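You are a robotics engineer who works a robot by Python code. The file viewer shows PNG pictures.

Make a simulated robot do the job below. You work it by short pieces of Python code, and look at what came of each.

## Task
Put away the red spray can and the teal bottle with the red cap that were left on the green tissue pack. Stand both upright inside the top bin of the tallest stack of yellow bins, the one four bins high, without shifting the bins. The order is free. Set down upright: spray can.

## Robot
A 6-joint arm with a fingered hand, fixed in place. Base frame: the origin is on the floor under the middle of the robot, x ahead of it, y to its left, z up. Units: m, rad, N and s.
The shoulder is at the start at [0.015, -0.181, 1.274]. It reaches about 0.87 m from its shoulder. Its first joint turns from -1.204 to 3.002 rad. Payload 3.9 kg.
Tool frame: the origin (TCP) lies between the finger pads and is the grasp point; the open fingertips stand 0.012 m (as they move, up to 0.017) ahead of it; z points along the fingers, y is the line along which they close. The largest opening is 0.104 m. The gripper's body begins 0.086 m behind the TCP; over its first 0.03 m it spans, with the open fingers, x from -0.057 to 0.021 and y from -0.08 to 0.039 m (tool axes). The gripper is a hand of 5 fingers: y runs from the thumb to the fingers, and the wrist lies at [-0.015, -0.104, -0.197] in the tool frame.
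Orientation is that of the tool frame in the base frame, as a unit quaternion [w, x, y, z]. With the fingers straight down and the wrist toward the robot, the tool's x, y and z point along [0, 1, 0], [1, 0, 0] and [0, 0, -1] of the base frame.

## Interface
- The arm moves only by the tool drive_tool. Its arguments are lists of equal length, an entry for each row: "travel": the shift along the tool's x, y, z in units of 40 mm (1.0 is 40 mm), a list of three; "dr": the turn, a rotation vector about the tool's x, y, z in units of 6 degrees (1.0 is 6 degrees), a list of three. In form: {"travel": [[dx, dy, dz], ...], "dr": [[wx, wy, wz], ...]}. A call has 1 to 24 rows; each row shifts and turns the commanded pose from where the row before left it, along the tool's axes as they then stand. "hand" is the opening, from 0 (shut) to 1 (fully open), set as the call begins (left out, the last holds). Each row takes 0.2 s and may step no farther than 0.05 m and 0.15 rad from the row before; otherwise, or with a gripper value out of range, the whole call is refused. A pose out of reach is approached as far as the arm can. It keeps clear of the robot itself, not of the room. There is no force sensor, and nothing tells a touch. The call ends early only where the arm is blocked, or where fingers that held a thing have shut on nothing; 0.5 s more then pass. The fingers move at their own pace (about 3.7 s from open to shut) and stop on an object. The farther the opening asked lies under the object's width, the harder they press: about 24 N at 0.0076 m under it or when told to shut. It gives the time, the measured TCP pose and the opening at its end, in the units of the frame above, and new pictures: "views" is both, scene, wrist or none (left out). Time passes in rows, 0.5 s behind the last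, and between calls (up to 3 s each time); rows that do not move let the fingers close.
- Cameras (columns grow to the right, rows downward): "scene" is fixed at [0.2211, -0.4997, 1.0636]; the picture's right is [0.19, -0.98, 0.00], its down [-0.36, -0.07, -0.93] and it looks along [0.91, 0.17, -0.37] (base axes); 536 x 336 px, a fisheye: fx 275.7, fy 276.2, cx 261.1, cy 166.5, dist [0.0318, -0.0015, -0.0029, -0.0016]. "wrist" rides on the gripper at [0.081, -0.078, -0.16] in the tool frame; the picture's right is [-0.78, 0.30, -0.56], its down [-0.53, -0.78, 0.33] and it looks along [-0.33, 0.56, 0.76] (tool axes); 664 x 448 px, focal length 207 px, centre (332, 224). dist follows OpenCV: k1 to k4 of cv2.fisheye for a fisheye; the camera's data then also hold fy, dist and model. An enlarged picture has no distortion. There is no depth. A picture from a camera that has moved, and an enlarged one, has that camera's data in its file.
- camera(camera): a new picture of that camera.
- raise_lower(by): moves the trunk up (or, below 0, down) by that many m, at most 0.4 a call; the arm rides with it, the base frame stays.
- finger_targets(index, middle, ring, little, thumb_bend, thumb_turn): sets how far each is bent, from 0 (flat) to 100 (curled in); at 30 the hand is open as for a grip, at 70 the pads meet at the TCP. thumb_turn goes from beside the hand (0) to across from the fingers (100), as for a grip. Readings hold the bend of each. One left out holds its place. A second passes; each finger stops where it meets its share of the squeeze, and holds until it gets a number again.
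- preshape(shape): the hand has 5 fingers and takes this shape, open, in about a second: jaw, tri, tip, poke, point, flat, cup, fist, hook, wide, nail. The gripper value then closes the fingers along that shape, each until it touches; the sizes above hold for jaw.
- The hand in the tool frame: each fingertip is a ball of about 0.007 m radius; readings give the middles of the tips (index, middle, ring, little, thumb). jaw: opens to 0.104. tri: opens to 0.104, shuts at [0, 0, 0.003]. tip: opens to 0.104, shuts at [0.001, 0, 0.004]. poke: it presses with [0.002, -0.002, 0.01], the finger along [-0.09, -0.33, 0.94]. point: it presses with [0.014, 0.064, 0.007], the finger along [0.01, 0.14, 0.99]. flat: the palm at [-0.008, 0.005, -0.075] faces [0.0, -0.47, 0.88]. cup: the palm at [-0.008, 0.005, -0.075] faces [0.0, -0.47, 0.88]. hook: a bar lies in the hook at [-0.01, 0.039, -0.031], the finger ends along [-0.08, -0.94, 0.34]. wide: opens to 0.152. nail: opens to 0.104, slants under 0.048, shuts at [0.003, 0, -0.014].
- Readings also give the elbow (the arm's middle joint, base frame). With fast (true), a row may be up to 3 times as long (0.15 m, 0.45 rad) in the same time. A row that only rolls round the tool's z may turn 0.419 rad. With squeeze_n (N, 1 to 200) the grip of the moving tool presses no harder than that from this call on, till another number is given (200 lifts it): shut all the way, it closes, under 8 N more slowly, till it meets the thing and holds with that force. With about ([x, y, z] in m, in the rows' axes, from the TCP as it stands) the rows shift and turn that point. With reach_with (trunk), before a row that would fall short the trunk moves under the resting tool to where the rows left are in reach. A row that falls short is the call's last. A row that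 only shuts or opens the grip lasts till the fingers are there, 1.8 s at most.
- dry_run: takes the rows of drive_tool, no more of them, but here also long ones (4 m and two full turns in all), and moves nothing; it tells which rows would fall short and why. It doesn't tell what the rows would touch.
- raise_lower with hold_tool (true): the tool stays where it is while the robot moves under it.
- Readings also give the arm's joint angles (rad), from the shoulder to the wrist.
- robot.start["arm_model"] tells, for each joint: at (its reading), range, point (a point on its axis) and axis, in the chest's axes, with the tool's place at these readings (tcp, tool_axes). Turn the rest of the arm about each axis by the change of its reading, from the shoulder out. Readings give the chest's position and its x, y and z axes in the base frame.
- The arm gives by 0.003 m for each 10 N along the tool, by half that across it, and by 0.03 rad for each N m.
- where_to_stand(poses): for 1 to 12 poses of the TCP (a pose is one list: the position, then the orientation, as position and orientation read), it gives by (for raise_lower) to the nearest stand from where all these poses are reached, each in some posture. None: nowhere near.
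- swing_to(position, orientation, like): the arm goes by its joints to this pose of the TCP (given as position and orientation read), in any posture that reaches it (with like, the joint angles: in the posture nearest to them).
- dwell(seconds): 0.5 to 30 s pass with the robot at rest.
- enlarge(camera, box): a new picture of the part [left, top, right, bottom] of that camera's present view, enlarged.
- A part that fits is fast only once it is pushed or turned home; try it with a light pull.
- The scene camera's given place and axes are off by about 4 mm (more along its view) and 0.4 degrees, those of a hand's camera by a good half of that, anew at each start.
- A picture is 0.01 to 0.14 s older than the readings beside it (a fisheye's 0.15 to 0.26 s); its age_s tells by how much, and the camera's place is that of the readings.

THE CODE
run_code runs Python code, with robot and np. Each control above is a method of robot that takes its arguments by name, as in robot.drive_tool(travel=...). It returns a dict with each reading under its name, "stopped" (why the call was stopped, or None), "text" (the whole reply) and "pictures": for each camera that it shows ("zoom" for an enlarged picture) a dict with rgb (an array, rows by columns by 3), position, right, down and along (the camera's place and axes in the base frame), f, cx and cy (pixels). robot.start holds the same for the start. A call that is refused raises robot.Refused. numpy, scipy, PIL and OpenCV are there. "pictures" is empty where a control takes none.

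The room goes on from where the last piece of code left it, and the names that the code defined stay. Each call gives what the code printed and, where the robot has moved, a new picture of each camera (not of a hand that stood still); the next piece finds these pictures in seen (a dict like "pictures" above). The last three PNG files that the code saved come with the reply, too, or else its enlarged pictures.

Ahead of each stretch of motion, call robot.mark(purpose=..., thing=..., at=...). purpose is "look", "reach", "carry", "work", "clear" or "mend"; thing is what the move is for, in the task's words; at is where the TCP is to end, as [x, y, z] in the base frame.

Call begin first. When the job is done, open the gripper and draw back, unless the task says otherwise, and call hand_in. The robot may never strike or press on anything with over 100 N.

Request:
begin()

```text
The code runs in /workdir/runs/start0.
t: 0.0
position: [0.2277, -0.3213, 0.8269]
orientation: [-0.001, 0.707, 0.708, 0.001]
finger_gap: 0.1036
shape: jaw
bend: [30.0, 30.0, 30.0, 30.0, 30.0, 97.0]
fingertips: [[0.0061, 0.0584, 0.0026], [-0.0112, 0.0591, 0.0039], [-0.0278, 0.0587, 0.0], [-0.0433, 0.0569, -0.0191], [-0.0001, -0.0594, 0.0019]]
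joint angles: [-1.005, 0.939, 0.0, 2.309, -0.126, -0.684, 1.033]
elbow: [-0.1364, -0.4487, 1.1463]
trunk travel left (down, up): [-0.377, 0.08]
chest position: [-0.0272, -0.0045, 1.2738]
chest axes: [[0.9999, 0.0005, -0.017], [-0.0004, 1.0, 0.0034], [0.017, -0.0034, 0.9998]]
at 0 s; pictures: scene, wrist
```

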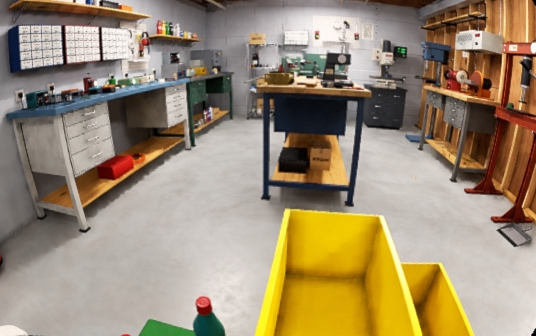

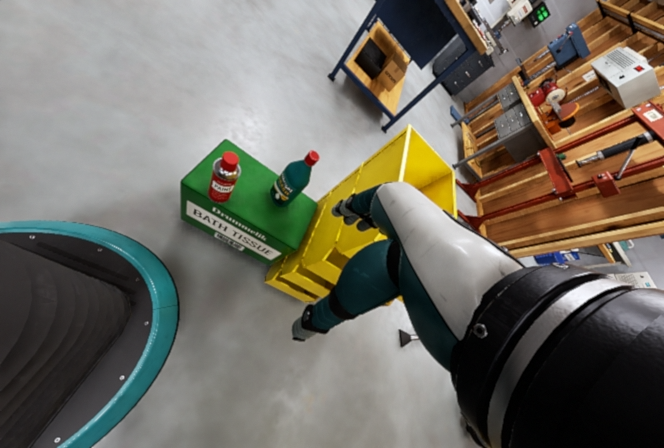

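```python
import json
s=robot.start
for k,v in s.items():
    if k not in('pictures','text'): print(k,v)
for c,p in s['pictures'].items():
    print(c,{k:v for k,v in p.items() if k!='rgb'})
from PIL import Image
Image.fromarray(s['pictures']['scene']['rgb']).resize((1608,1008),Image.LANCZOS).save('scene0.png')
Image.fromarray(s['pictures']['wrist']['rgb']).resize((1992,1344),Image.LANCZOS).save('wrist0.png')
```

```text
stopped None
t 0.0
position [0.2277, -0.3213, 0.8269]
orientation [-0.001, 0.707, 0.708, 0.001]
finger_gap 0.1036
shape jaw
bend [30.0, 30.0, 30.0, 30.0, 30.0, 97.0]
fingertips [[0.0061, 0.0584, 0.0026], [-0.0112, 0.0591, 0.0039], [-0.0278, 0.0587, 0.0], [-0.0433, 0.0569, -0.0191], [-0.0001, -0.0594, 0.0019]]
joint angles [-1.005, 0.939, 0.0, 2.309, -0.126, -0.684, 1.033]
elbow [-0.1364, -0.4487, 1.1463]
trunk travel left (down, up) [-0.377, 0.08]
chest position [-0.0272, -0.0045, 1.2738]
chest axes [[0.9999, 0.0005, -0.017], [-0.0004, 1.0, 0.0034], [0.017, -0.0034, 0.9998]]
arm_model {'at': [-1.00566, 0.93846, 0.0, 2.30837, -0.12636, -0.68382, 1.03254], 'range': [[-1.15192, 2.96706], [-0.40143, 2.56563], [0.0, 0.0], [0.03491, 2.51327], [-2.86234, 2.86234], [-2.00713, 2.00713], [-3.00197, 3.00197]], 'point': [[0.0414, -0.1072, 0.0014], [0.0414, -0.1769, 0.0017], [-0.0082, -0.2571, -0.0294], [-0.1079, -0.4443, -0.1272], [-0.0373, -0.4098, -0.1913], [0.1553, -0.3297, -0.2441], [0.1891, -0.3299, -0.2875]], 'axis': [[-0.0001, -1.0, 0.0034], [-0.5346, 0.0029, 0.8451], [0.0, 0.0, 0.0], [0.6817, -0.5896, 0.4332], [0.7316, 0.541, -0.4149], [0.6776, -0.5093, 0.5306], [0.6149, -0.0035, -0.7886]], 'slides': [False, False, False, False, False, False, False], 'tcp': [0.263, -0.3157, -0.4397], 'tool_axes': [[-0.0009, 1.0, -0.0052], [0.9999, 0.001, 0.0164], [0.0165, -0.0052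, -0.9999]]}
scene {'position': array([ 0.2211, -0.4997,  1.0636]), 'right': array([ 0.1861, -0.9825,  0.    ]), 'down': array([-0.3589, -0.068 , -0.9309]), 'along': array([ 0.9146,  0.1732, -0.3653]), 'f': 275.7, 'cx': 261.1, 'cy': 166.5, 'fy': 276.2, 'dist': array([ 0.0318, -0.0015, -0.0029, -0.0016]), 'model': 'fisheye', 'age_s': 0.178}
wrist {'position': array([ 0.1501, -0.2401,  0.9849]), 'right': array([ 0.2974, -0.7756,  0.5567]), 'down': array([-0.7755, -0.5364, -0.3331]), 'along': array([ 0.557 , -0.3327, -0.761 ]), 'f': 207.3, 'cx': 332.0, 'cy': 224.0, 'age_s': 0.021}
at 0 s; pictures: scene0.png, wrist0.png
```

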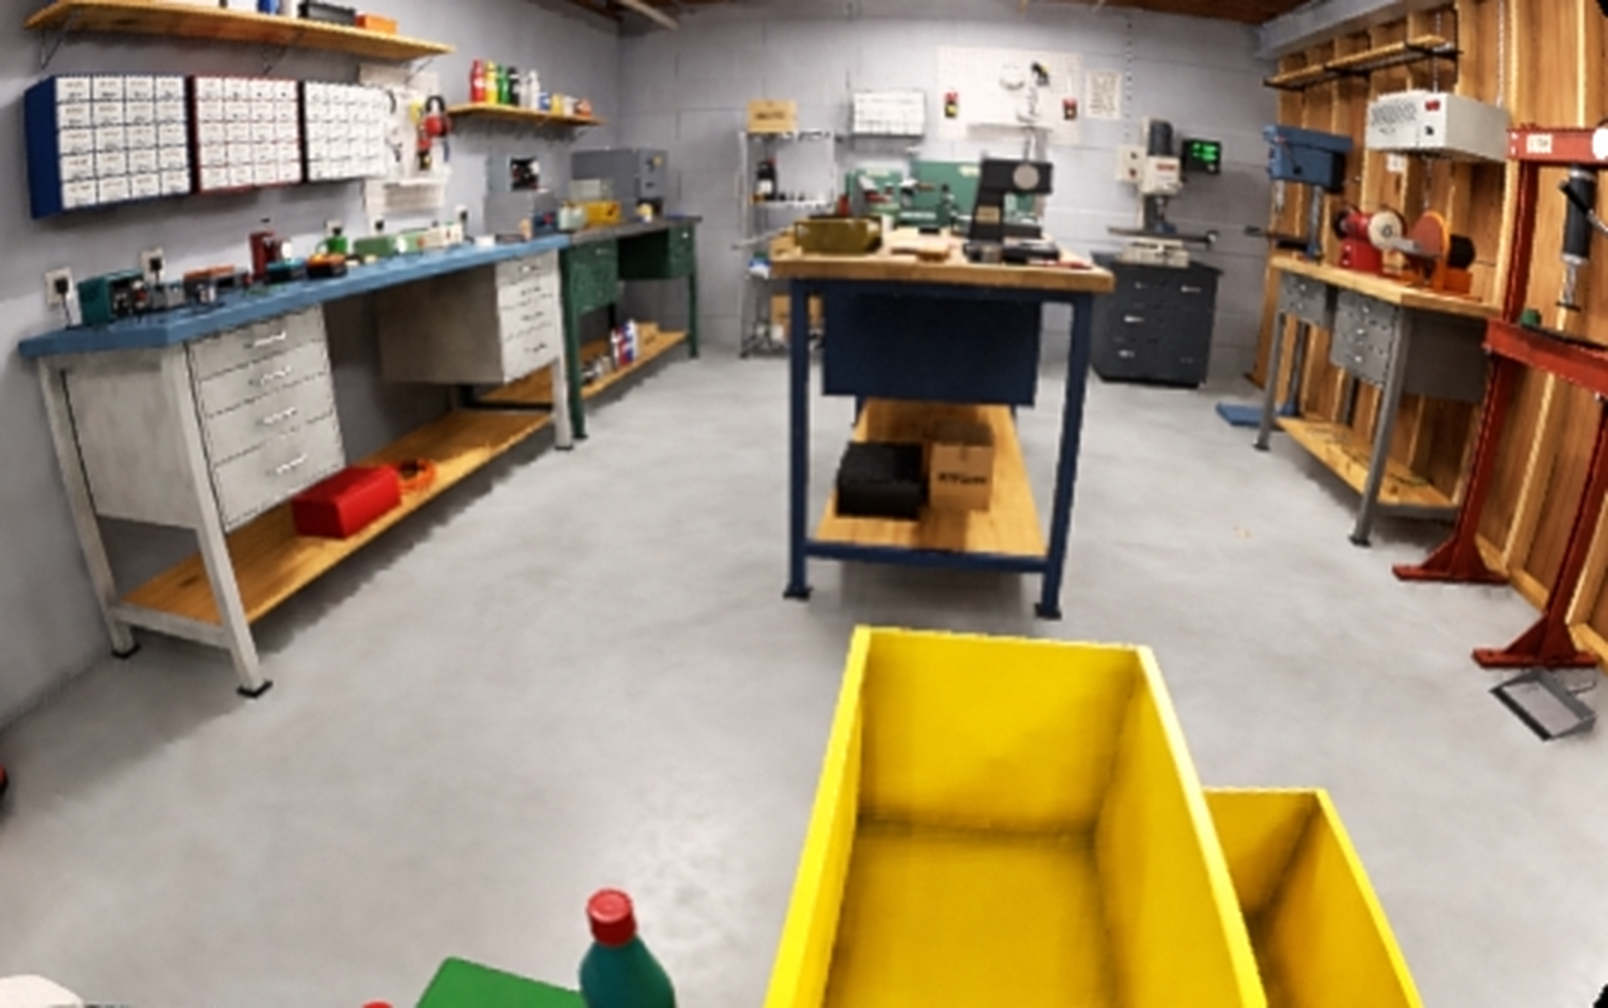

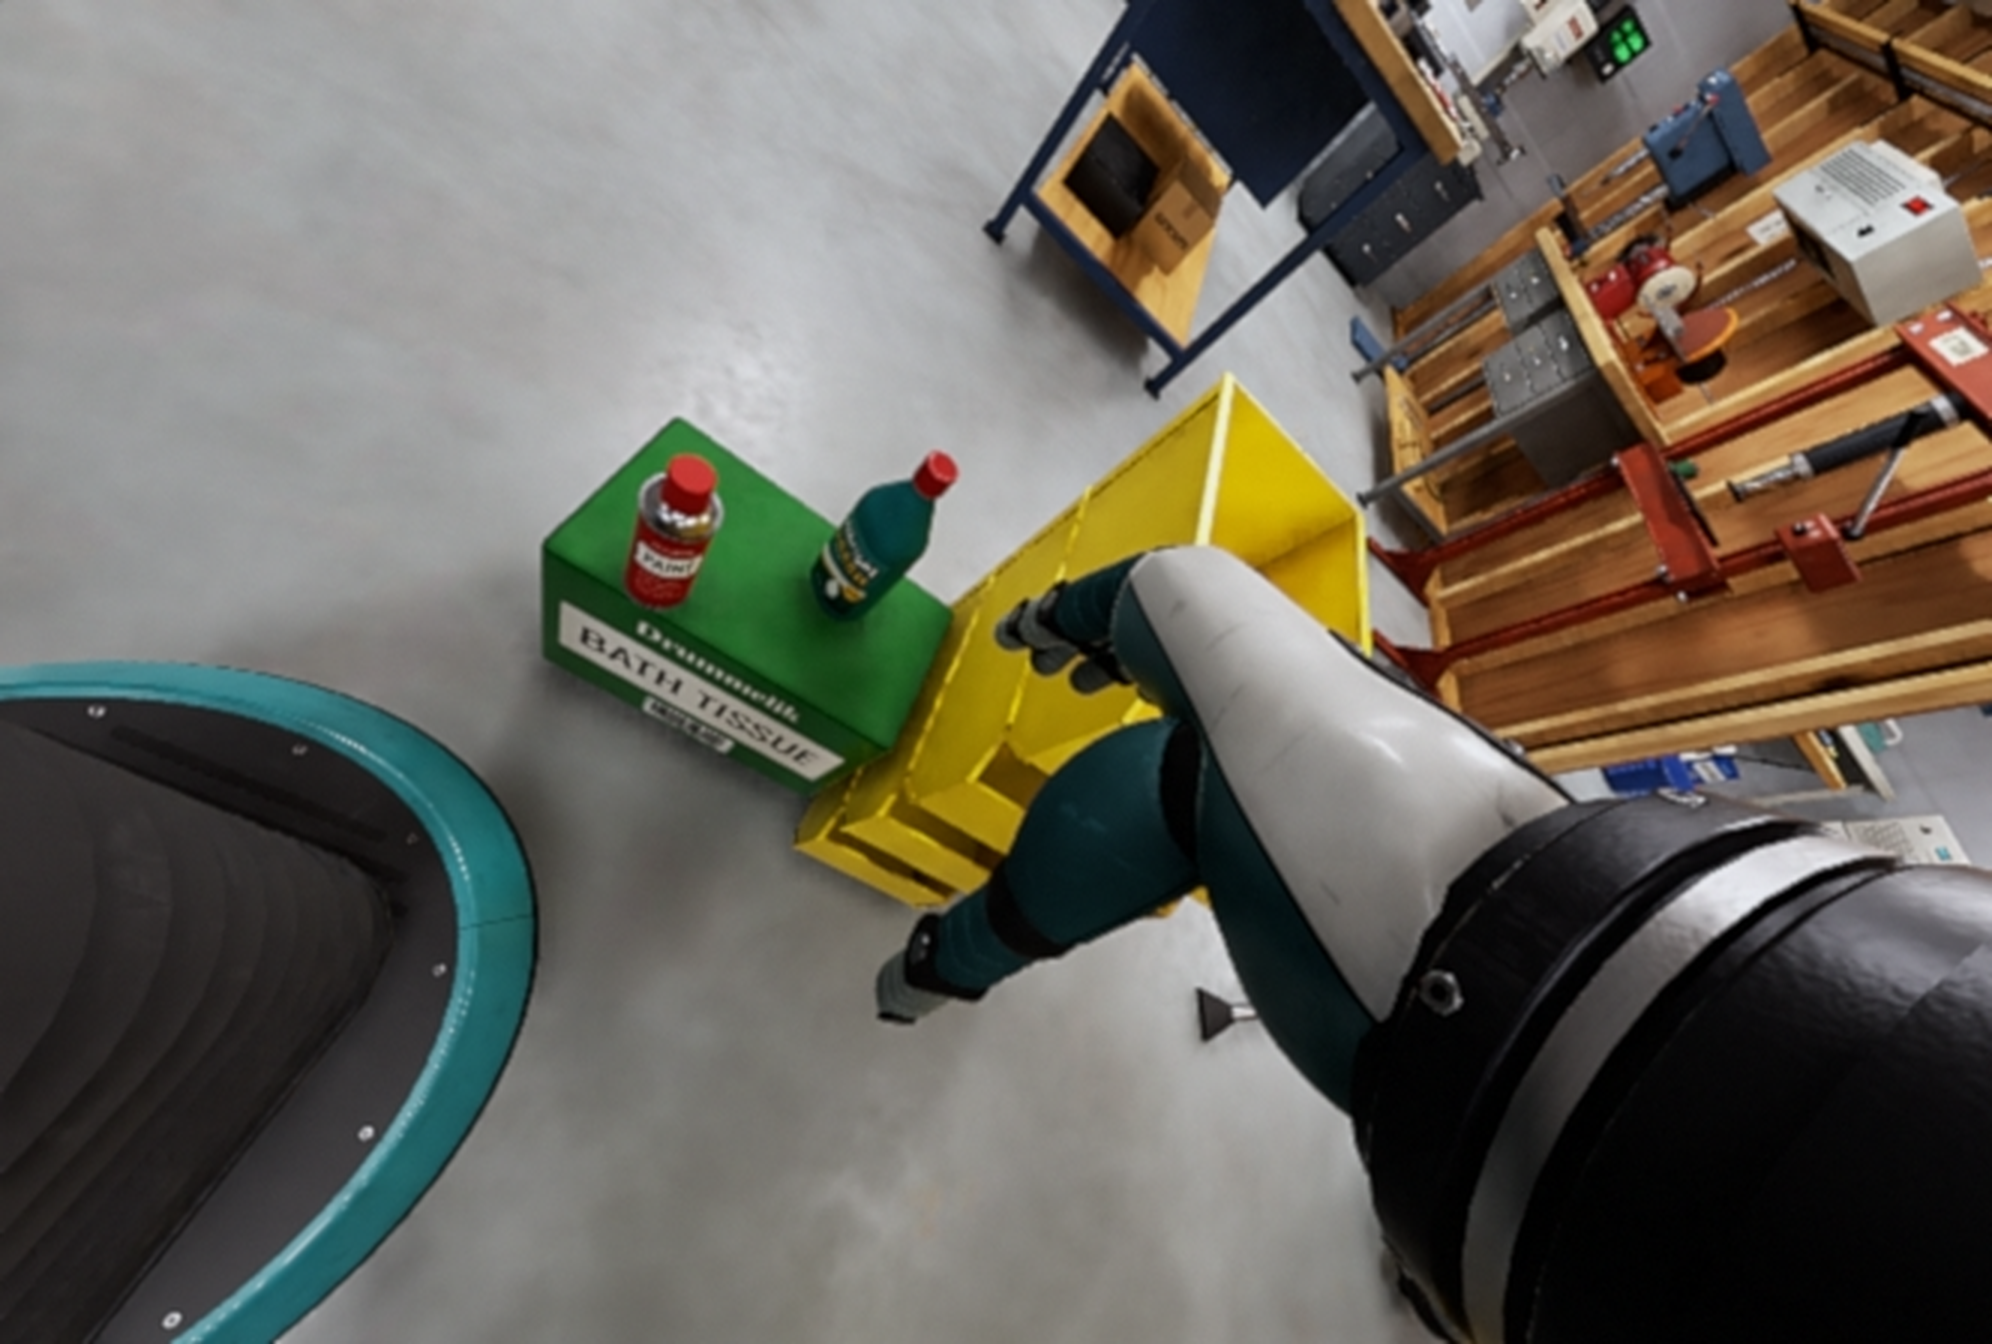

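```python
Z={}
def zoom(name,cam,box):
    r=robot.enlarge(camera=cam,box=box)
    p=r['pictures']['zoom']; Z[name]=p
    Image.fromarray(p['rgb']).save(name+'.png')
    print(name,p['rgb'].shape,{k:v for k,v in p.items() if k!='rgb'})
    return p
zoom('w_obj','wrist',[170,125,330,275])
zoom('s_obj','scene',[110,270,250,336])
zoom('s_bin','scene',[240,190,490,336])
```

```text
w_obj (448, 664, 3) {'position': array([ 0.1501, -0.2401,  0.9849]), 'right': array([ 0.2974, -0.7756,  0.5567]), 'down': array([-0.7755, -0.5364, -0.3331]), 'along': array([ 0.557 , -0.3327, -0.761 ]), 'f': 619.3, 'cx': 576.9, 'cy': 295.7, 'age_s': 0.021}
s_obj (536, 536, 3) {'position': array([ 0.2211, -0.4997,  1.0636]), 'right': array([ 0.1861, -0.9825,  0.    ]), 'down': array([-0.3589, -0.068 , -0.9309]), 'along': array([ 0.9146,  0.1732, -0.3653]), 'f': 819.6, 'cx': 570.3, 'cy': -212.1, 'age_s': 0.178}
s_bin (536, 536, 3) {'position': array([ 0.2211, -0.4997,  1.0636]), 'right': array([ 0.1861, -0.9825,  0.    ]), 'down': array([-0.3589, -0.068 , -0.9309]), 'along': array([ 0.9146,  0.1732, -0.3653]), 'f': 395.0, 'cx': 34.1, 'cy': 65.5, 'age_s': 0.178}
at 0 s; pictures: w_obj.png, s_obj.png, s_bin.png
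```

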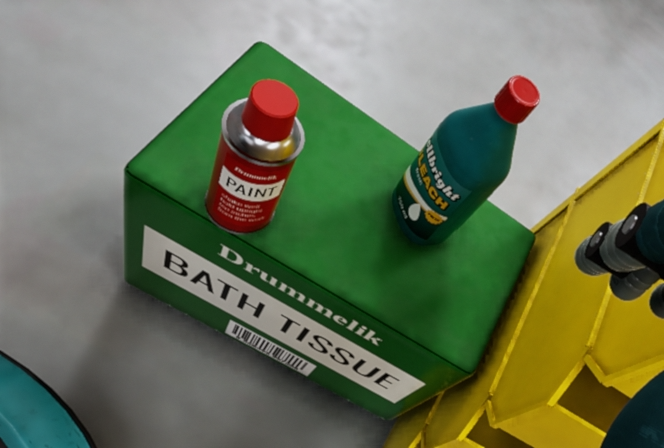

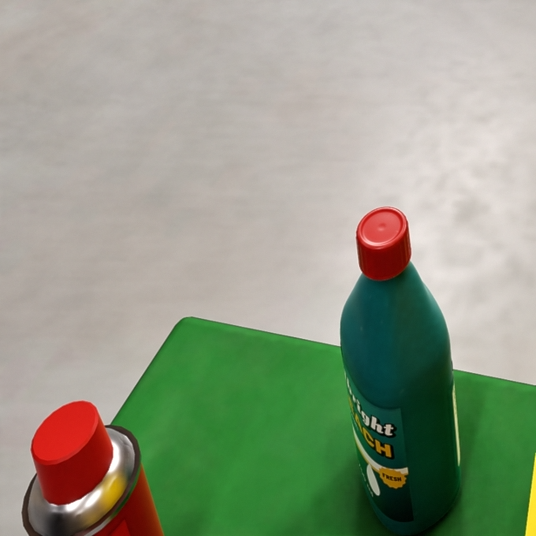

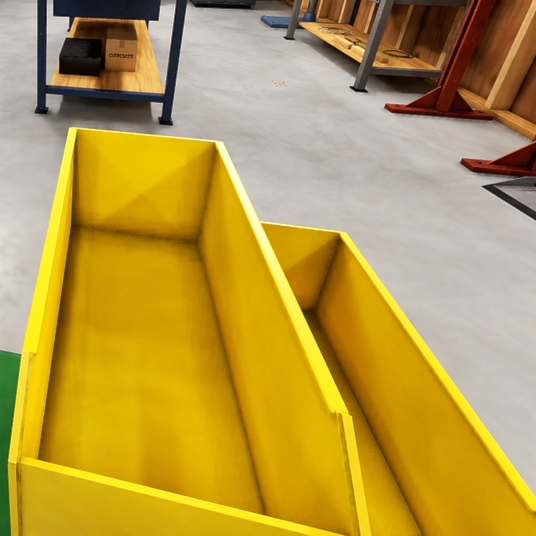

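```python
zoom('w_bin','wrist',[250,110,480,320])
zoom('s_obj2','scene',[100,310,240,336])
zoom('s_all','scene',[100,300,480,336])
```

```text
w_bin (448, 664, 3) {'position': array([ 0.1501, -0.2401,  0.9849]), 'right': array([ 0.2974, -0.7756,  0.5567]), 'down': array([-0.7755, -0.5364, -0.3331]), 'along': array([ 0.557 , -0.3327, -0.761 ]), 'f': 442.3, 'cx': 261.6, 'cy': 243.2, 'age_s': 0.021}
s_obj2 (536, 536, 3) {'position': array([ 0.2211, -0.4997,  1.0636]), 'right': array([ 0.1861, -0.9825,  0.    ]), 'down': array([-0.3589, -0.068 , -0.9309]), 'along': array([ 0.9146,  0.1732, -0.3653]), 'f': 798.2, 'cx': 602.6, 'cy': -275.2, 'age_s': 0.178}
s_all (536, 536, 3) {'position': array([ 0.2211, -0.4997,  1.0636]), 'right': array([ 0.1861, -0.9825,  0.    ]), 'down': array([-0.3589, -0.068 , -0.9309]), 'along': array([ 0.9146,  0.1732, -0.3653]), 'f': 277.5, 'cx': 209.3, 'cy': 69.2, 'age_s': 0.178}
at 0 s; pictures: w_bin.png, s_obj2.png, s_all.png
```

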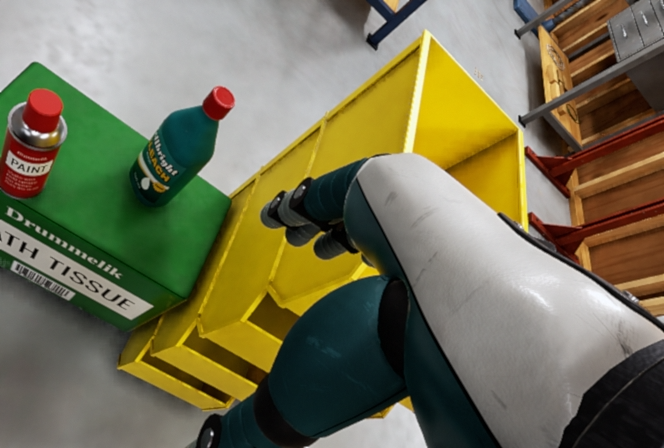

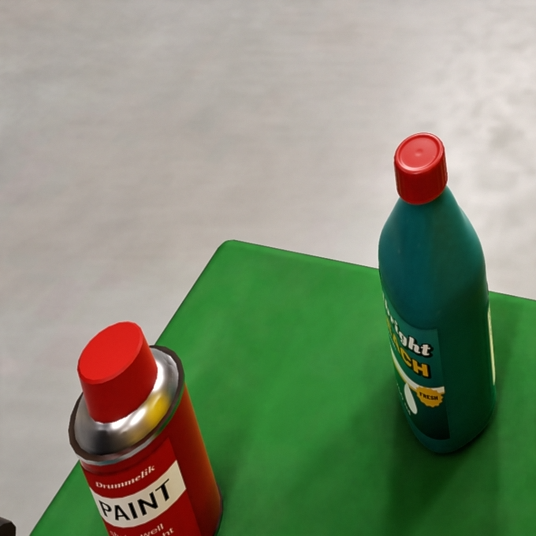

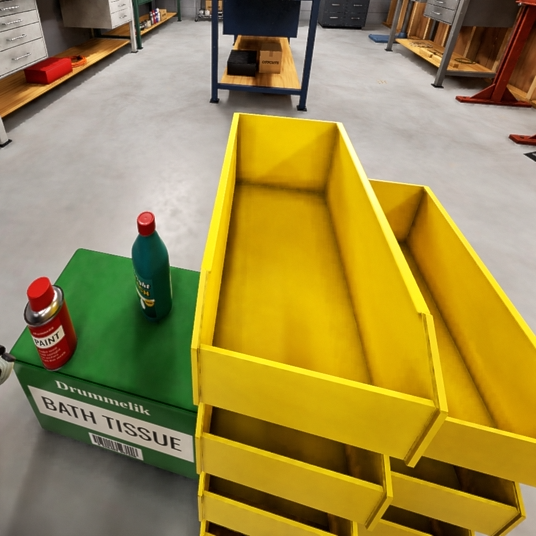

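```python
def ray(p,u,v):
    d=p['along']+p['right']*(u-p['cx'])/p['f']+p['down']*(v-p['cy'])/p['f']
    return np.array(p['position']),d/np.linalg.norm(d)
def tri(*obs):
    A=np.zeros((3,3));b=np.zeros(3);R=[]
    for p,u,v in obs:
        if isinstance(p,str):p=Z[p]
        o,d=ray(p,u,v);M=np.eye(3)-np.outer(d,d);A+=M;b+=M@o;R.append((o,M))
    x=np.linalg.solve(A,b)
    return x.round(4),[round(float(np.linalg.norm(M@(x-o))),4) for o,M in R]
def onz(p,u,v,z):
    if isinstance(p,str):p=Z[p]
    o,d=ray(p,u,v);return (o+d*(z-o[2])/d[2]).round(4)
def proj(p,X):
    if isinstance(p,str):p=Z[p]
    d=np.asarray(X)-p['position'];z=d@p['along']
    return np.stack([p['cx']+p['f']*(d@p['right'])/z,p['cy']+p['f']*(d@p['down'])/z],-1)
print('bottle cap',tri(('w_obj',523,91),('s_obj2',419.5,152.5)))
print('can cap',tri(('w_obj',274.5,99),('s_obj2',110,352)))
print('pack corner',tri(('w_obj',260,41),('s_obj2',227,240)))
print('bin far left',tri(('w_bin',426,30),('s_bin',69,128)))
print('bin far right',tri(('w_bin',523,128),('s_bin',223,141)))
print('pack near left',tri(('w_obj',125,168),('s_all',9,353)))
```

```text
bottle cap (array([ 0.6095, -0.2926,  0.5737]), [0.0026, 0.0026])
can cap (array([ 0.4856, -0.1302,  0.5083]), [0.0025, 0.0025])
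pack corner (array([ 0.7007, -0.0238,  0.2898]), [0.0026, 0.0026])
bin far left (array([ 0.7557, -0.4524,  0.7532]), [0.0029, 0.0029])
bin far right (array([ 0.7727, -0.6788,  0.7494]), [0.006, 0.006])
pack near left (array([ 0.4633, -0.0245,  0.2945]), [0.001, 0.001])
at 0 s; pictures: none, as the robot has not moved
```

```python
zoom('w_can','wrist',[185,140,265,215])
zoom('w_bot','wrist',[255,140,335,215])
zoom('s_front','scene',[240,320,440,336])
```

```text
w_can (448, 664, 3) {'position': array([ 0.1501, -0.2401,  0.9849]), 'right': array([ 0.2974, -0.7756,  0.5567]), 'down': array([-0.7755, -0.5364, -0.3331]), 'along': array([ 0.557 , -0.3327, -0.761 ]), 'f': 1238.5, 'cx': 971.1, 'cy': 501.8, 'age_s': 0.021}
w_bot (448, 664, 3) {'position': array([ 0.1501, -0.2401,  0.9849]), 'right': array([ 0.2974, -0.7756,  0.5567]), 'down': array([-0.7755, -0.5364, -0.3331]), 'along': array([ 0.557 , -0.3327, -0.761 ]), 'f': 1238.5, 'cx': 553.0, 'cy': 501.8, 'age_s': 0.021}
s_front (536, 536, 3) {'position': array([ 0.2211, -0.4997,  1.0636]), 'right': array([ 0.1861, -0.9825,  0.    ]), 'down': array([-0.3589, -0.068 , -0.9309]), 'along': array([ 0.9146,  0.1732, -0.3653]), 'f': 560.8, 'cx': 48.5, 'cy': -135.1, 'age_s': 0.178}
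at 0 s; pictures: w_can.png, w_bot.png, s_front.png
```

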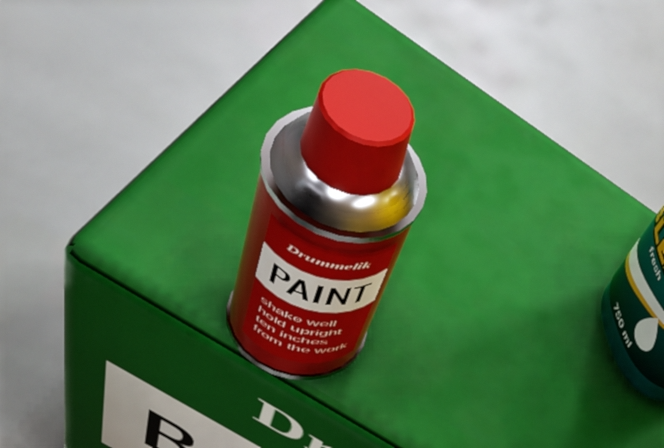

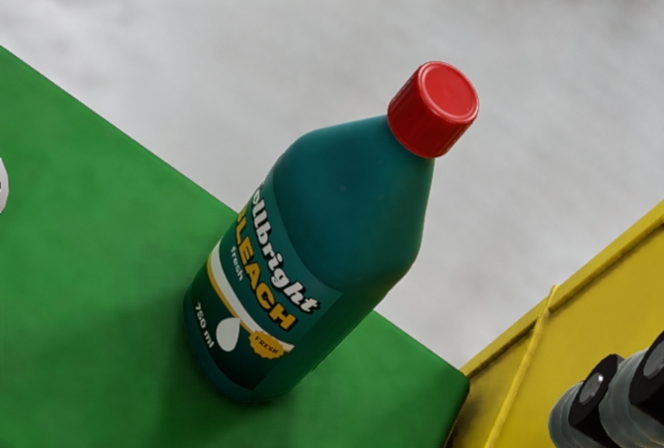

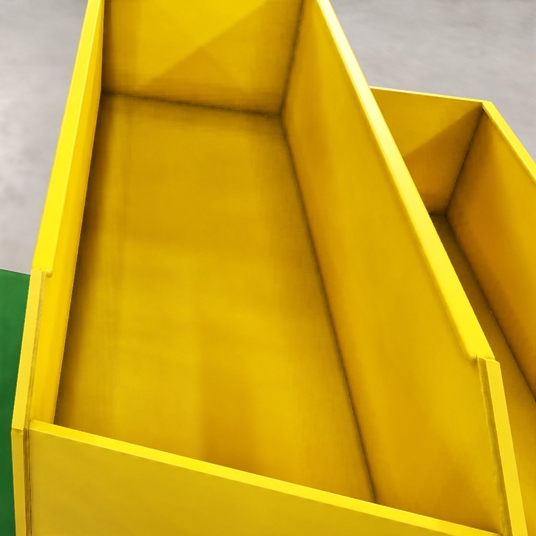

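```python
print('bottle cap',tri(('w_bot',448,93),('s_obj2',419.5,152.5)))
print('can cap',tri(('w_can',367,107),('s_obj2',110,352)))
for z in (0.74,0.75,0.76):
    print(z,'rim',[onz('s_bin',*q,z) for q in [(69,128),(223,141),(26,351),(347,413)]])
def onplane(p,u,v,n,c):
    if isinstance(p,str):p=Z[p]
    o,d=ray(p,u,v);n=np.array(n,float);return (o+d*(c-n@o)/(n@d)).round(4)
print('floor back',onplane('s_bin',73,226,[1,0,0],0.753),onplane('s_bin',198,241,[1,0,0],0.753))
print('pack bottom', onz('w_obj',125,282,0), onz('w_obj',390,420,0), onz('s_all',43,430,0))
print('pack top', [onz('w_obj',*q,0.293) for q in [(125,168),(260,41),(535,234),(473,373)]])
print('lower bin far corner',onz('s_bin',346,232,0.5625))
for q in [(191,345),(446,413),(413,467),(193,404)]:
    print(q,onplane('s_all',*q,[0,1,0],-0.455),onplane('s_all',*q,[0,1,0],-0.675))
for q in [(426,30),(325,116),(258,171),(118,367),(151,353),(200,335),(268,290),(280,305)]:
    print(q,onplane('w_bin',*q,[0,1,0],-0.453))
```

```text
bottle cap (array([ 0.6076, -0.2936,  0.5761]), [0.0027, 0.0027])
can cap (array([ 0.4857, -0.1303,  0.5089]), [0.0028, 0.0028])
0.74 rim [array([ 0.773, -0.452,  0.74 ]), array([ 0.7781, -0.6842,  0.74  ]), array([ 0.4241, -0.4548,  0.74  ]), array([ 0.425 , -0.6814,  0.74  ])]
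0.75 rim [array([ 0.756 , -0.4534,  0.75  ]), array([ 0.7609, -0.6785,  0.75  ]), array([ 0.4179, -0.4561,  0.75  ]), array([ 0.4187, -0.6758,  0.75  ])]
0.76 rim [array([ 0.7389, -0.4549,  0.76  ]), array([ 0.7436, -0.6728,  0.76  ]), array([ 0.4116, -0.4575,  0.76  ]), array([ 0.4124, -0.6702,  0.76  ])]
floor back [ 0.753  -0.4667  0.5611] [ 0.753  -0.6688  0.5659]
pack bottom [ 0.4534 -0.032   0.    ] [ 0.4583 -0.4441  0.    ] [ 0.4482 -0.045   0.    ]
pack top [array([ 0.465 , -0.0235,  0.293 ]), array([ 0.7011, -0.0233,  0.293 ]), array([ 0.7052, -0.4451,  0.293 ]), array([ 0.467 , -0.4482,  0.293 ])]
lower bin far corner [ 0.8231 -0.9172  0.5625]
(191, 345) [ 0.3642 -0.455   0.7251] [-0.3402 -0.675   2.3911]
(446, 413) [ 0.1836 -0.455   1.1542] [ 0.3682 -0.675   0.7082]
(413, 467) [ 0.1839 -0.455   1.1813] [ 0.3669 -0.675   0.602 ]
(193, 404) [ 0.3624 -0.455   0.6167] [-0.3331 -0.675   2.8163]
(426, 30) [ 0.7618 -0.453   0.7537]
(325, 116) [ 0.7548 -0.453   0.5546]
(258, 171) [ 0.7573 -0.453   0.3509]
(118, 367) [ 0.3744 -0.453   0.0311]
(151, 353) [ 0.3773 -0.453   0.2153]
(200, 335) [ 0.3748 -0.453   0.4098]
(268, 290) [ 0.4047 -0.453   0.5661]
(280, 305) [ 0.3732 -0.453   0.6053]
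at 0 s; pictures: none, as the robot has not moved
```

```python
from scipy.spatial.transform import Rotation as Rot, Slerp
from scipy.optimize import least_squares
AM=s['arm_model']
def q2R(q): return Rot.from_quat([q[1],q[2],q[3],q[0]]).as_matrix()
def R2q(R):
    q=Rot.from_matrix(R).as_quat();return [float(q[3]),float(q[0]),float(q[1]),float(q[2])]
R0=np.array([[0,1,0],[1,0,0],[0,0,-1.]]).T
def Rz(a): return Rot.from_euler('z',a,degrees=True).as_matrix()
def Ry(a): return Rot.from_euler('y',a,degrees=True).as_matrix()
def Rx(a): return Rot.from_euler('x',a,degrees=True).as_matrix()
def fk(q,cp,ca):
    R=np.eye(3);t=np.zeros(3);pts=[]
    for i in range(7):
        p=np.array(AM['point'][i]);a=np.array(AM['axis'][i])
        pts.append(R@p+t)
        if i==2: continue
        Ri=Rot.from_rotvec(a/np.linalg.norm(a)*(q[i]-AM['at'][i])).as_matrix()
        t=t+R@(p-Ri@p);R=R@Ri
    C=np.array(ca).T;cp=np.array(cp)
    return cp+C@(R@np.array(AM['tcp'])+t),C@R@np.array(AM['tool_axes']).T,[cp+C@p for p in pts]
idx=[0,1,3,4,5,6]
lo=np.array(AM['range'])[idx,0];hi=np.array(AM['range'])[idx,1]
def ik(P,R,q0,cp,ca):
    def f(x):
        q=np.zeros(7);q[idx]=x;p,r,_=fk(q,cp,ca)
        return np.r_[p-P,0.3*Rot.from_matrix(r@R.T).as_rotvec()]
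    r=least_squares(f,np.clip(np.array(q0)[idx],lo+1e-4,hi-1e-4),bounds=(lo,hi))
    q=np.zeros(7);q[idx]=r.x
    return q,np.linalg.norm(r.fun)
print(fk(s['joint angles'],s['chest position'],s['chest axes']))
for yaw in (0,-20,-35):
  poses=[[0.486,-0.13,0.45]+R2q(R0),[0.608,-0.294,0.555]+R2q(R0),[0.48,-0.566,0.71]+R2q(Rz(yaw)@R0),[0.48,-0.566,0.95]+R2q(Rz(yaw)@R0),[0.59,-0.566,0.82]+R2q(Rz(yaw)@R0),[0.59,-0.566,1.04]+R2q(Rz(yaw)@R0)]
  r=robot.where_to_stand(poses=poses);print(yaw,r['text'])
```

```text
(array([ 0.22882007, -0.31836214,  0.82897559]), array([[-1.49925968e-03,  1.00007841e+00,  2.47241604e-04],
       [ 1.00001791e+00,  1.55637593e-03, -1.22473833e-03],
       [-1.21745304e-03,  1.47507768e-04, -9.99999156e-01]]), [array([ 0.01426254, -0.11168406,  1.27413144]), array([ 0.01429548, -0.18138508,  1.27419441]), array([-0.03573908, -0.26153579,  1.2436606 ]), array([-0.13686676, -0.44852694,  1.14692427]), array([-0.06733533, -0.41371328,  1.08183127]), array([ 0.12431632, -0.33320466,  1.02623361]), array([ 0.15740797, -0.33321157,  0.98229163])])
0 by: None
-20 by: None
-35 by: None
at 0 s; pictures: scene, wrist
```

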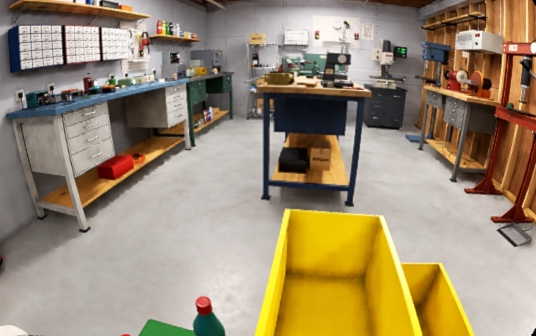

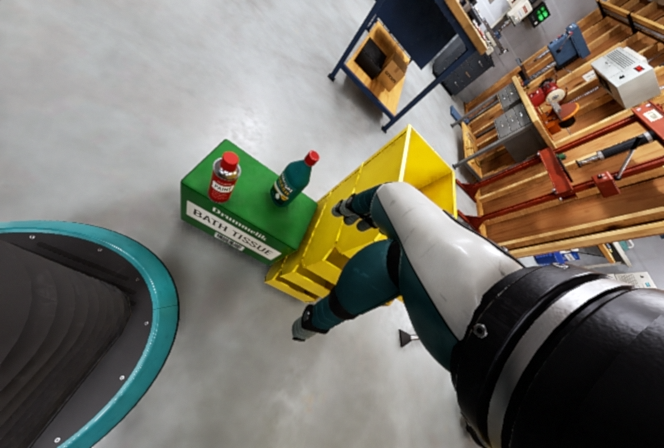

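```python
PP={'can':[0.486,-0.13,0.45],'bot':[0.608,-0.294,0.555],'canpl':[0.48,-0.566,0.71],'canup':[0.48,-0.566,0.95],'botpl':[0.59,-0.566,0.82],'botup':[0.59,-0.566,1.04]}
for n,P in PP.items():
    out=[]
    for yaw in (20,0,-20,-35,-50):
        r=robot.where_to_stand(poses=[P+R2q(Rz(yaw)@R0)]);out.append((yaw,r['by']))
    print(n,out)
for dz in (-0.1,-0.2,-0.3):
    cp=np.array(s['chest position'])+[0,0,dz]
    for n,P in PP.items():
        for yaw in (0,-30):
            q,e=ik(np.array(P),Rz(yaw)@R0,s['joint angles'],cp,s['chest axes'])
            print(dz,n,yaw,q.round(2),round(e,3),fk(q,cp,s['chest axes'])[2][3].round(2))
```

```text
can [(20, -0.3), (0, None), (-20, None), (-35, None), (-50, None)]
bot [(20, -0.3), (0, -0.3), (-20, -0.3), (-35, -0.3), (-50, -0.3)]
canpl [(20, -0.2), (0, -0.2), (-20, -0.2), (-35, -0.2), (-50, -0.2)]
canup [(20, -0.2), (0, -0.1), (-20, -0.1), (-35, 0.0), (-50, 0.0)]
botpl [(20, -0.3), (0, -0.3), (-20, -0.3), (-35, -0.3), (-50, -0.3)]
botup [(20, None), (0, -0.1), (-20, -0.1), (-35, -0.1), (-50, -0.1)]
-0.1 can 0 [ 0.48  0.03  0.    0.24 -2.83  0.07  2.83] 0.007 [ 0.19 -0.19  0.89]
-0.1 can -30 [ 0.52 -0.13  0.    0.03 -1.69 -0.42  2.12] 0.015 [ 0.2  -0.14  0.9 ]
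-0.1 bot 0 [ 0.79  0.1   0.    0.23  0.28 -0.35 -0.28] 0.016 [ 0.27 -0.22  0.96]
-0.1 bot -30 [ 0.79  0.05  0.    0.04 -0.9  -0.32  1.29] 0.017 [ 0.27 -0.2   0.96]
-0.1 canpl 0 [ 0.32  0.77  0.    1.11  0.96 -0.92 -0.4 ] 0.0 [ 0.11 -0.41  0.96]
-0.1 canpl -30 [ 0.25  0.67  0.    1.23  0.42 -0.92  0.4 ] 0.0 [ 0.1  -0.39  0.93]
-0.1 canup 0 [-0.48  2.    0.    1.54  2.07 -0.44 -0.07] 0.0 [ 0.11 -0.48  1.28]
-0.1 canup -30 [-0.43  1.88  0.    1.72  1.14 -0.66  1.14] 0.0 [ 0.08 -0.5   1.25]
-0.1 botpl 0 [-1.15  2.29  0.    1.28  1.28  0.19  1.03] 0.049 [ 0.23 -0.43  1.23]
-0.1 botpl -30 [-1.15  2.33  0.    1.28  0.96 -0.11  1.82] 0.037 [ 0.24 -0.42  1.24]
-0.1 botup 0 [-0.76  2.45  0.    1.09  2.86 -0.56 -0.45] 0.032 [ 0.21 -0.39  1.34]
-0.1 botup -30 [-0.81  2.51  0.    1.14  2.37 -0.5   0.47] 0.0 [ 0.23 -0.38  1.33]
-0.2 can 0 [ 0.18 -0.2   0.    1.11 -0.3  -0.63  0.15] 0.0 [ 0.09 -0.12  0.76]
-0.2 can -30 [ 0.22 -0.26  0.    0.92 -0.9  -0.72  1.08] 0.0 [ 0.11 -0.1   0.77]
-0.2 bot 0 [ 0.56  0.13  0.    0.95  0.17 -0.85 -0.1 ] 0.0 [ 0.21 -0.22  0.81]
-0.2 bot -30 [ 0.57  0.03  0.    0.85 -0.37 -0.86  0.68] 0.0 [ 0.21 -0.19  0.81]
-0.2 canpl 0 [-1.09  2.05  0.    1.38  0.96  0.19  1.1 ] 0.0 [ 0.16 -0.48  1.12]
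-0.2 canpl -30 [-1.04  2.04  0.    1.46  0.39 -0.21  2.09] 0.0 [ 0.16 -0.48  1.12]
-0.2 canup 0 [-0.26  2.05  0.    1.51  2.12 -0.68 -0.09] 0.0 [ 0.09 -0.48  1.21]
-0.2 canup -30 [-0.2   1.96  0.    1.72  1.4  -0.83  0.93] 0.0 [ 0.07 -0.49  1.19]
-0.2 botpl 0 [-1.15  2.27  0.    0.89  0.37  0.54  1.96] 0.008 [ 0.22 -0.43  1.13]
-0.2 botpl -30 [-1.05  2.49  0.    1.17  2.21 -0.24  0.69] 0.0 [ 0.26 -0.38  1.17]
-0.2 botup 0 [-0.66  2.5   0.    0.95  2.86 -0.78 -0.43] 0.033 [ 0.2  -0.38  1.26]
-0.2 botup -30 [-0.72  2.57  0.    0.96  2.54 -0.74  0.29] 0.002 [ 0.22 -0.36  1.26]
-0.3 can 0 [ 0.12 -0.26  0.    1.52 -0.27 -0.98  0.02] 0.0 [ 0.08 -0.1   0.66]
-0.3 can -30 [ 0.15 -0.36  0.    1.37 -0.77 -0.99  0.73] 0.0 [ 0.08 -0.07  0.67]
-0.3 bot 0 [-1.15  2.57  0.    1.55 -0.43 -0.27  3.  ] 0.079 [ 0.28 -0.36  1.05]
-0.3 bot -30 [ 0.56  0.03  0.    1.21 -0.29 -1.19  0.55] 0.0 [ 0.21 -0.19  0.71]
-0.3 canpl 0 [-0.65  2.07  0.    1.48  2.32 -0.31 -0.26] 0.0 [ 0.14 -0.47  1.08]
-0.3 canpl -30 [-0.59  1.9   0.    1.69  1.02 -0.54  1.28] 0.0 [ 0.1  -0.49  1.05]
-0.3 canup 0 [-0.23  2.24  0.    1.32  2.43 -0.85 -0.26] 0.0 [ 0.09 -0.44  1.17]
-0.3 canup -30 [-0.14  2.19  0.    1.59  1.77 -0.87  0.73] 0.0 [ 0.07 -0.45  1.16]
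-0.3 botpl 0 [-0.78  2.45  0.    1.11  2.86 -0.51 -0.45] 0.034 [ 0.22 -0.39  1.13]
-0.3 botpl -30 [-0.84  2.5   0.    1.16  2.33 -0.45  0.51] 0.0 [ 0.23 -0.38  1.12]
-0.3 botup 0 [-0.59  2.57  0.    0.8   2.86 -0.97 -0.41] 0.047 [ 0.2  -0.36  1.18]
-0.3 botup -30 [-0.57  2.57  0.    0.92  2.55 -0.86  0.24] 0.034 [ 0.19 -0.36  1.19]
at 0 s; pictures: scene, wrist
```

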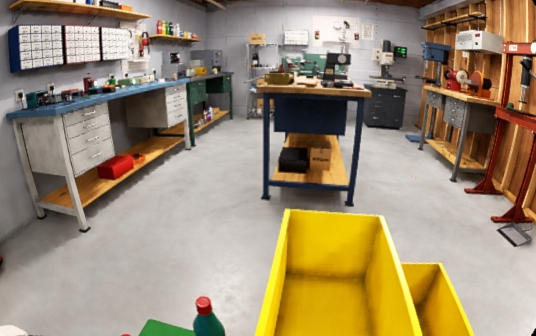

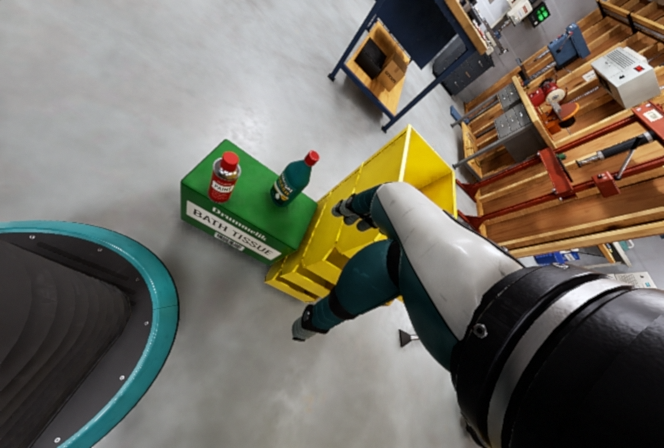

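```python
seed=[0.5,0.5,0,1.2,0,-1.0,0]
for dz in (-0.1,-0.2,-0.25):
    cp=np.array(s['chest position'])+[0,0,dz]
    for n,P in PP.items():
        for yaw in ((35,) if n=='can' else (0,-30)):
            q,e=ik(np.array(P),Rz(yaw)@R0,seed,cp,s['chest axes'])
            pts=fk(q,cp,s['chest axes'])[2]
            print(dz,n,yaw,q.round(2),round(e,3),pts[3].round(2),pts[5].round(2))
st=dict(s)
def rel_row(P0,R0_,P1,R1):
    return (R0_.T@(np.array(P1)-P0)/0.04).tolist(),(np.degrees(Rot.from_matrix(R0_.T@R1).as_rotvec())/6).tolist()
for n,yaw in (('can',35),('can',20),('bot',0),('canpl',-30),('botpl',-30),('botup',-30)):
    t,d=rel_row(np.array(s['position']),q2R(s['orientation']),PP[n],Rz(yaw)@R0)
    r=robot.dry_run(travel=[t],dr=[d]);print(n,yaw,r['text'])
```

```text
-0.1 can 35 [ 0.58 -0.04  0.    0.3   0.82 -0.43 -1.28] 0.012 [ 0.22 -0.17  0.91] [ 0.4  -0.2   0.66]
-0.1 bot 0 [ 0.79  0.1   0.    0.23  0.28 -0.35 -0.28] 0.016 [ 0.27 -0.22  0.96] [ 0.49 -0.31  0.76]
-0.1 bot -30 [ 0.79  0.05  0.    0.04 -0.89 -0.32  1.29] 0.017 [ 0.27 -0.2   0.96] [ 0.49 -0.25  0.76]
-0.1 canpl 0 [ 0.32  0.77  0.    1.11  0.96 -0.92 -0.4 ] 0.0 [ 0.11 -0.41  0.96] [ 0.38 -0.58  0.91]
-0.1 canpl -30 [ 0.25  0.67  0.    1.23  0.42 -0.92  0.4 ] 0.0 [ 0.1  -0.39  0.93] [ 0.38 -0.53  0.91]
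-0.1 canup 0 [ 0.36  1.16  0.    1.54  1.17 -1.26 -0.02] 0.0 [ 0.09 -0.48  1.06] [ 0.38 -0.58  1.15]
-0.1 canup -30 [ 0.35  1.05  0.    1.67  0.72 -1.41  0.57] 0.0 [ 0.1  -0.47  1.03] [ 0.38 -0.53  1.15]
-0.1 botpl 0 [ 0.96  0.62  0.    0.62  0.68 -1.09 -0.57] 0.0 [ 0.25 -0.37  1.04] [ 0.49 -0.58  1.02]
-0.1 botpl -30 [ 0.79  0.55  0.    0.88  0.27 -1.08  0.2 ] 0.0 [ 0.23 -0.36  0.99] [ 0.49 -0.53  1.02]
-0.1 botup 0 [ 1.26  0.66  0.    0.82  0.53 -1.54 -0.43] 0.0 [ 0.27 -0.38  1.12] [ 0.49 -0.58  1.24]
-0.1 botup -30 [ 1.14  0.6   0.    1.02  0.21 -1.54  0.13] 0.0 [ 0.27 -0.37  1.08] [ 0.49 -0.53  1.24]
-0.2 can 35 [ 0.25 -0.07  0.    1.14  0.38 -0.87 -0.78] 0.0 [ 0.12 -0.16  0.76] [ 0.41 -0.2   0.65]
-0.2 bot 0 [ 0.56  0.13  0.    0.95  0.17 -0.85 -0.1 ] 0.0 [ 0.21 -0.22  0.81] [ 0.5  -0.31  0.75]
-0.2 bot -30 [ 0.57  0.03  0.    0.85 -0.37 -0.86  0.68] 0.0 [ 0.21 -0.19  0.81] [ 0.51 -0.25  0.75]
-0.2 canpl 0 [ 0.25  0.95  0.    1.38  1.03 -1.06 -0.17] 0.0 [ 0.09 -0.45  0.89] [ 0.38 -0.58  0.91]
-0.2 canpl -30 [ 0.22  0.84  0.    1.49  0.53 -1.14  0.51] 0.0 [ 0.09 -0.43  0.86] [ 0.38 -0.53  0.91]
-0.2 canup 0 [ 0.69  1.11  0.    1.51  1.11 -1.57 -0.05] 0.0 [ 0.13 -0.48  0.98] [ 0.38 -0.58  1.15]
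-0.2 canup -30 [ 0.67  1.    0.    1.64  0.7  -1.69  0.46] 0.0 [ 0.15 -0.46  0.95] [ 0.38 -0.53  1.15]
-0.2 botpl 0 [ 1.    0.67  0.    0.86  0.65 -1.33 -0.43] 0.0 [ 0.25 -0.39  0.95] [ 0.49 -0.58  1.02]
-0.2 botpl -30 [ 0.88  0.6   0.    1.04  0.28 -1.33  0.2 ] 0.0 [ 0.24 -0.37  0.92] [ 0.49 -0.53  1.02]
-0.2 botup 0 [ 1.69  0.59  0.    0.43  0.29 -1.54 -0.53] 0.0 [ 0.28 -0.37  1.13] [ 0.49 -0.58  1.24]
-0.2 botup -30 [ 1.46  0.54  0.    0.8   0.06 -1.61  0.03] 0.0 [ 0.3  -0.35  1.07] [ 0.49 -0.53  1.24]
-0.25 can 35 [ 0.21 -0.08  0.    1.36  0.32 -1.03 -0.71] 0.0 [ 0.11 -0.15  0.71] [ 0.41 -0.2   0.65]
-0.25 bot 0 [ 0.54  0.14  0.    1.15  0.16 -1.02 -0.07] 0.0 [ 0.2  -0.23  0.75] [ 0.5  -0.31  0.75]
-0.25 bot -30 [ 0.55  0.03  0.    1.06 -0.32 -1.04  0.6 ] 0.0 [ 0.21 -0.19  0.75] [ 0.51 -0.25  0.75]
-0.25 canpl 0 [ 0.26  1.04  0.    1.47  1.08 -1.12 -0.1 ] 0.0 [ 0.08 -0.47  0.87] [ 0.38 -0.58  0.91]
-0.25 canpl -30 [ 0.24  0.93  0.    1.58  0.6  -1.24  0.55] 0.0 [ 0.09 -0.45  0.84] [ 0.38 -0.53  0.91]
-0.25 canup 0 [ 0.92  1.02  0.    1.45  1.   -1.76 -0.1 ] 0.0 [ 0.17 -0.46  0.94] [ 0.38 -0.58  1.15]
-0.25 canup -30 [ 0.88  0.92  0.    1.57  0.6  -1.84  0.35] 0.0 [ 0.19 -0.44  0.92] [ 0.38 -0.53  1.15]
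-0.25 botpl 0 [ 1.08  0.68  0.    0.88  0.62 -1.43 -0.42] 0.0 [ 0.25 -0.39  0.93] [ 0.49 -0.58  1.02]
-0.25 botpl -30 [ 0.97  0.61  0.    1.06  0.26 -1.43  0.18] 0.0 [ 0.25 -0.37  0.89] [ 0.49 -0.53  1.02]
-0.25 botup 0 [ 1.89  0.57  0.    0.24  0.18 -1.5  -0.55] 0.01 [ 0.27 -0.36  1.14] [ 0.48 -0.57  1.23]
-0.25 botup -30 [ 1.67  0.51  0.    0.58 -0.04 -1.58 -0.01] 0.0 [ 0.3  -0.34  1.08] [ 0.49 -0.53  1.24]
can 35 would fall short: row 1 (row 1: the arm is stretched; short by 0.101 m and 0.122 rad; the last pose is in reach with the trunk moved by -0.15 m; with reach_with the robot looks for a place from which the rows are in reach)
fingertips at the last pose, as now bent (base frame): [[0.531, -0.091, 0.447], [0.542, -0.105, 0.446], [0.552, -0.118, 0.45], [0.559, -0.132, 0.469], [0.439, -0.163, 0.448]]
can 20 would fall short: row 1 (row 1: the arm would meet the robot's body; short by 0.212 m and 0.157 rad; the last pose is in reach with the trunk moved by -0.15 m; with reach_with the robot looks for a place from which the rows are in reach)
fingertips at the last pose, as now bent (base frame): [[0.54, -0.104, 0.447], [0.547, -0.119, 0.446], [0.552, -0.135, 0.45], [0.556, -0.15, 0.469], [0.432, -0.149, 0.448]]
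bot 0 would fall short: row 1 (row 1: the arm is stretched; short by 0.089 m and 0.0 rad; the last pose is in reach with the trunk moved by -0.15 m; with reach_with the robot looks for a place from which the rows are in reach)
fingertips at the last pose, as now bent (base frame): [[0.667, -0.287, 0.552], [0.668, -0.304, 0.551], [0.668, -0.321, 0.555], [0.666, -0.336, 0.574], [0.55, -0.293, 0.553]]
canpl -30 every row is in reach
fingertips at the last pose, as now bent (base frame): [[0.535, -0.589, 0.708], [0.527, -0.604, 0.707], [0.518, -0.619, 0.711], [0.509, -0.63, 0.73], [0.43, -0.535, 0.709]]
botpl -30 every row is in reach
fingertips at the last pose, as now bent (base frame): [[0.645, -0.588, 0.818], [0.637, -0.604, 0.817], [0.628, -0.618, 0.821], [0.619, -0.63, 0.84], [0.54, -0.535, 0.819]]
botup -30 would fall short: row 1 (row 1: the arm can't take that pose from this posture; short by 0.47 m and 0.506 rad; another posture of the arm reaches the last pose; with reach_with the robot looks for a place from which the rows are in reach)
fingertips at the last pose, as now bent (base frame): [[0.645, -0.588, 1.038], [0.637, -0.603, 1.037], [0.629, -0.618, 1.041], [0.619, -0.63, 1.06], [0.54, -0.535, 1.039]]
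at 0 s; pictures: scene, wrist
```

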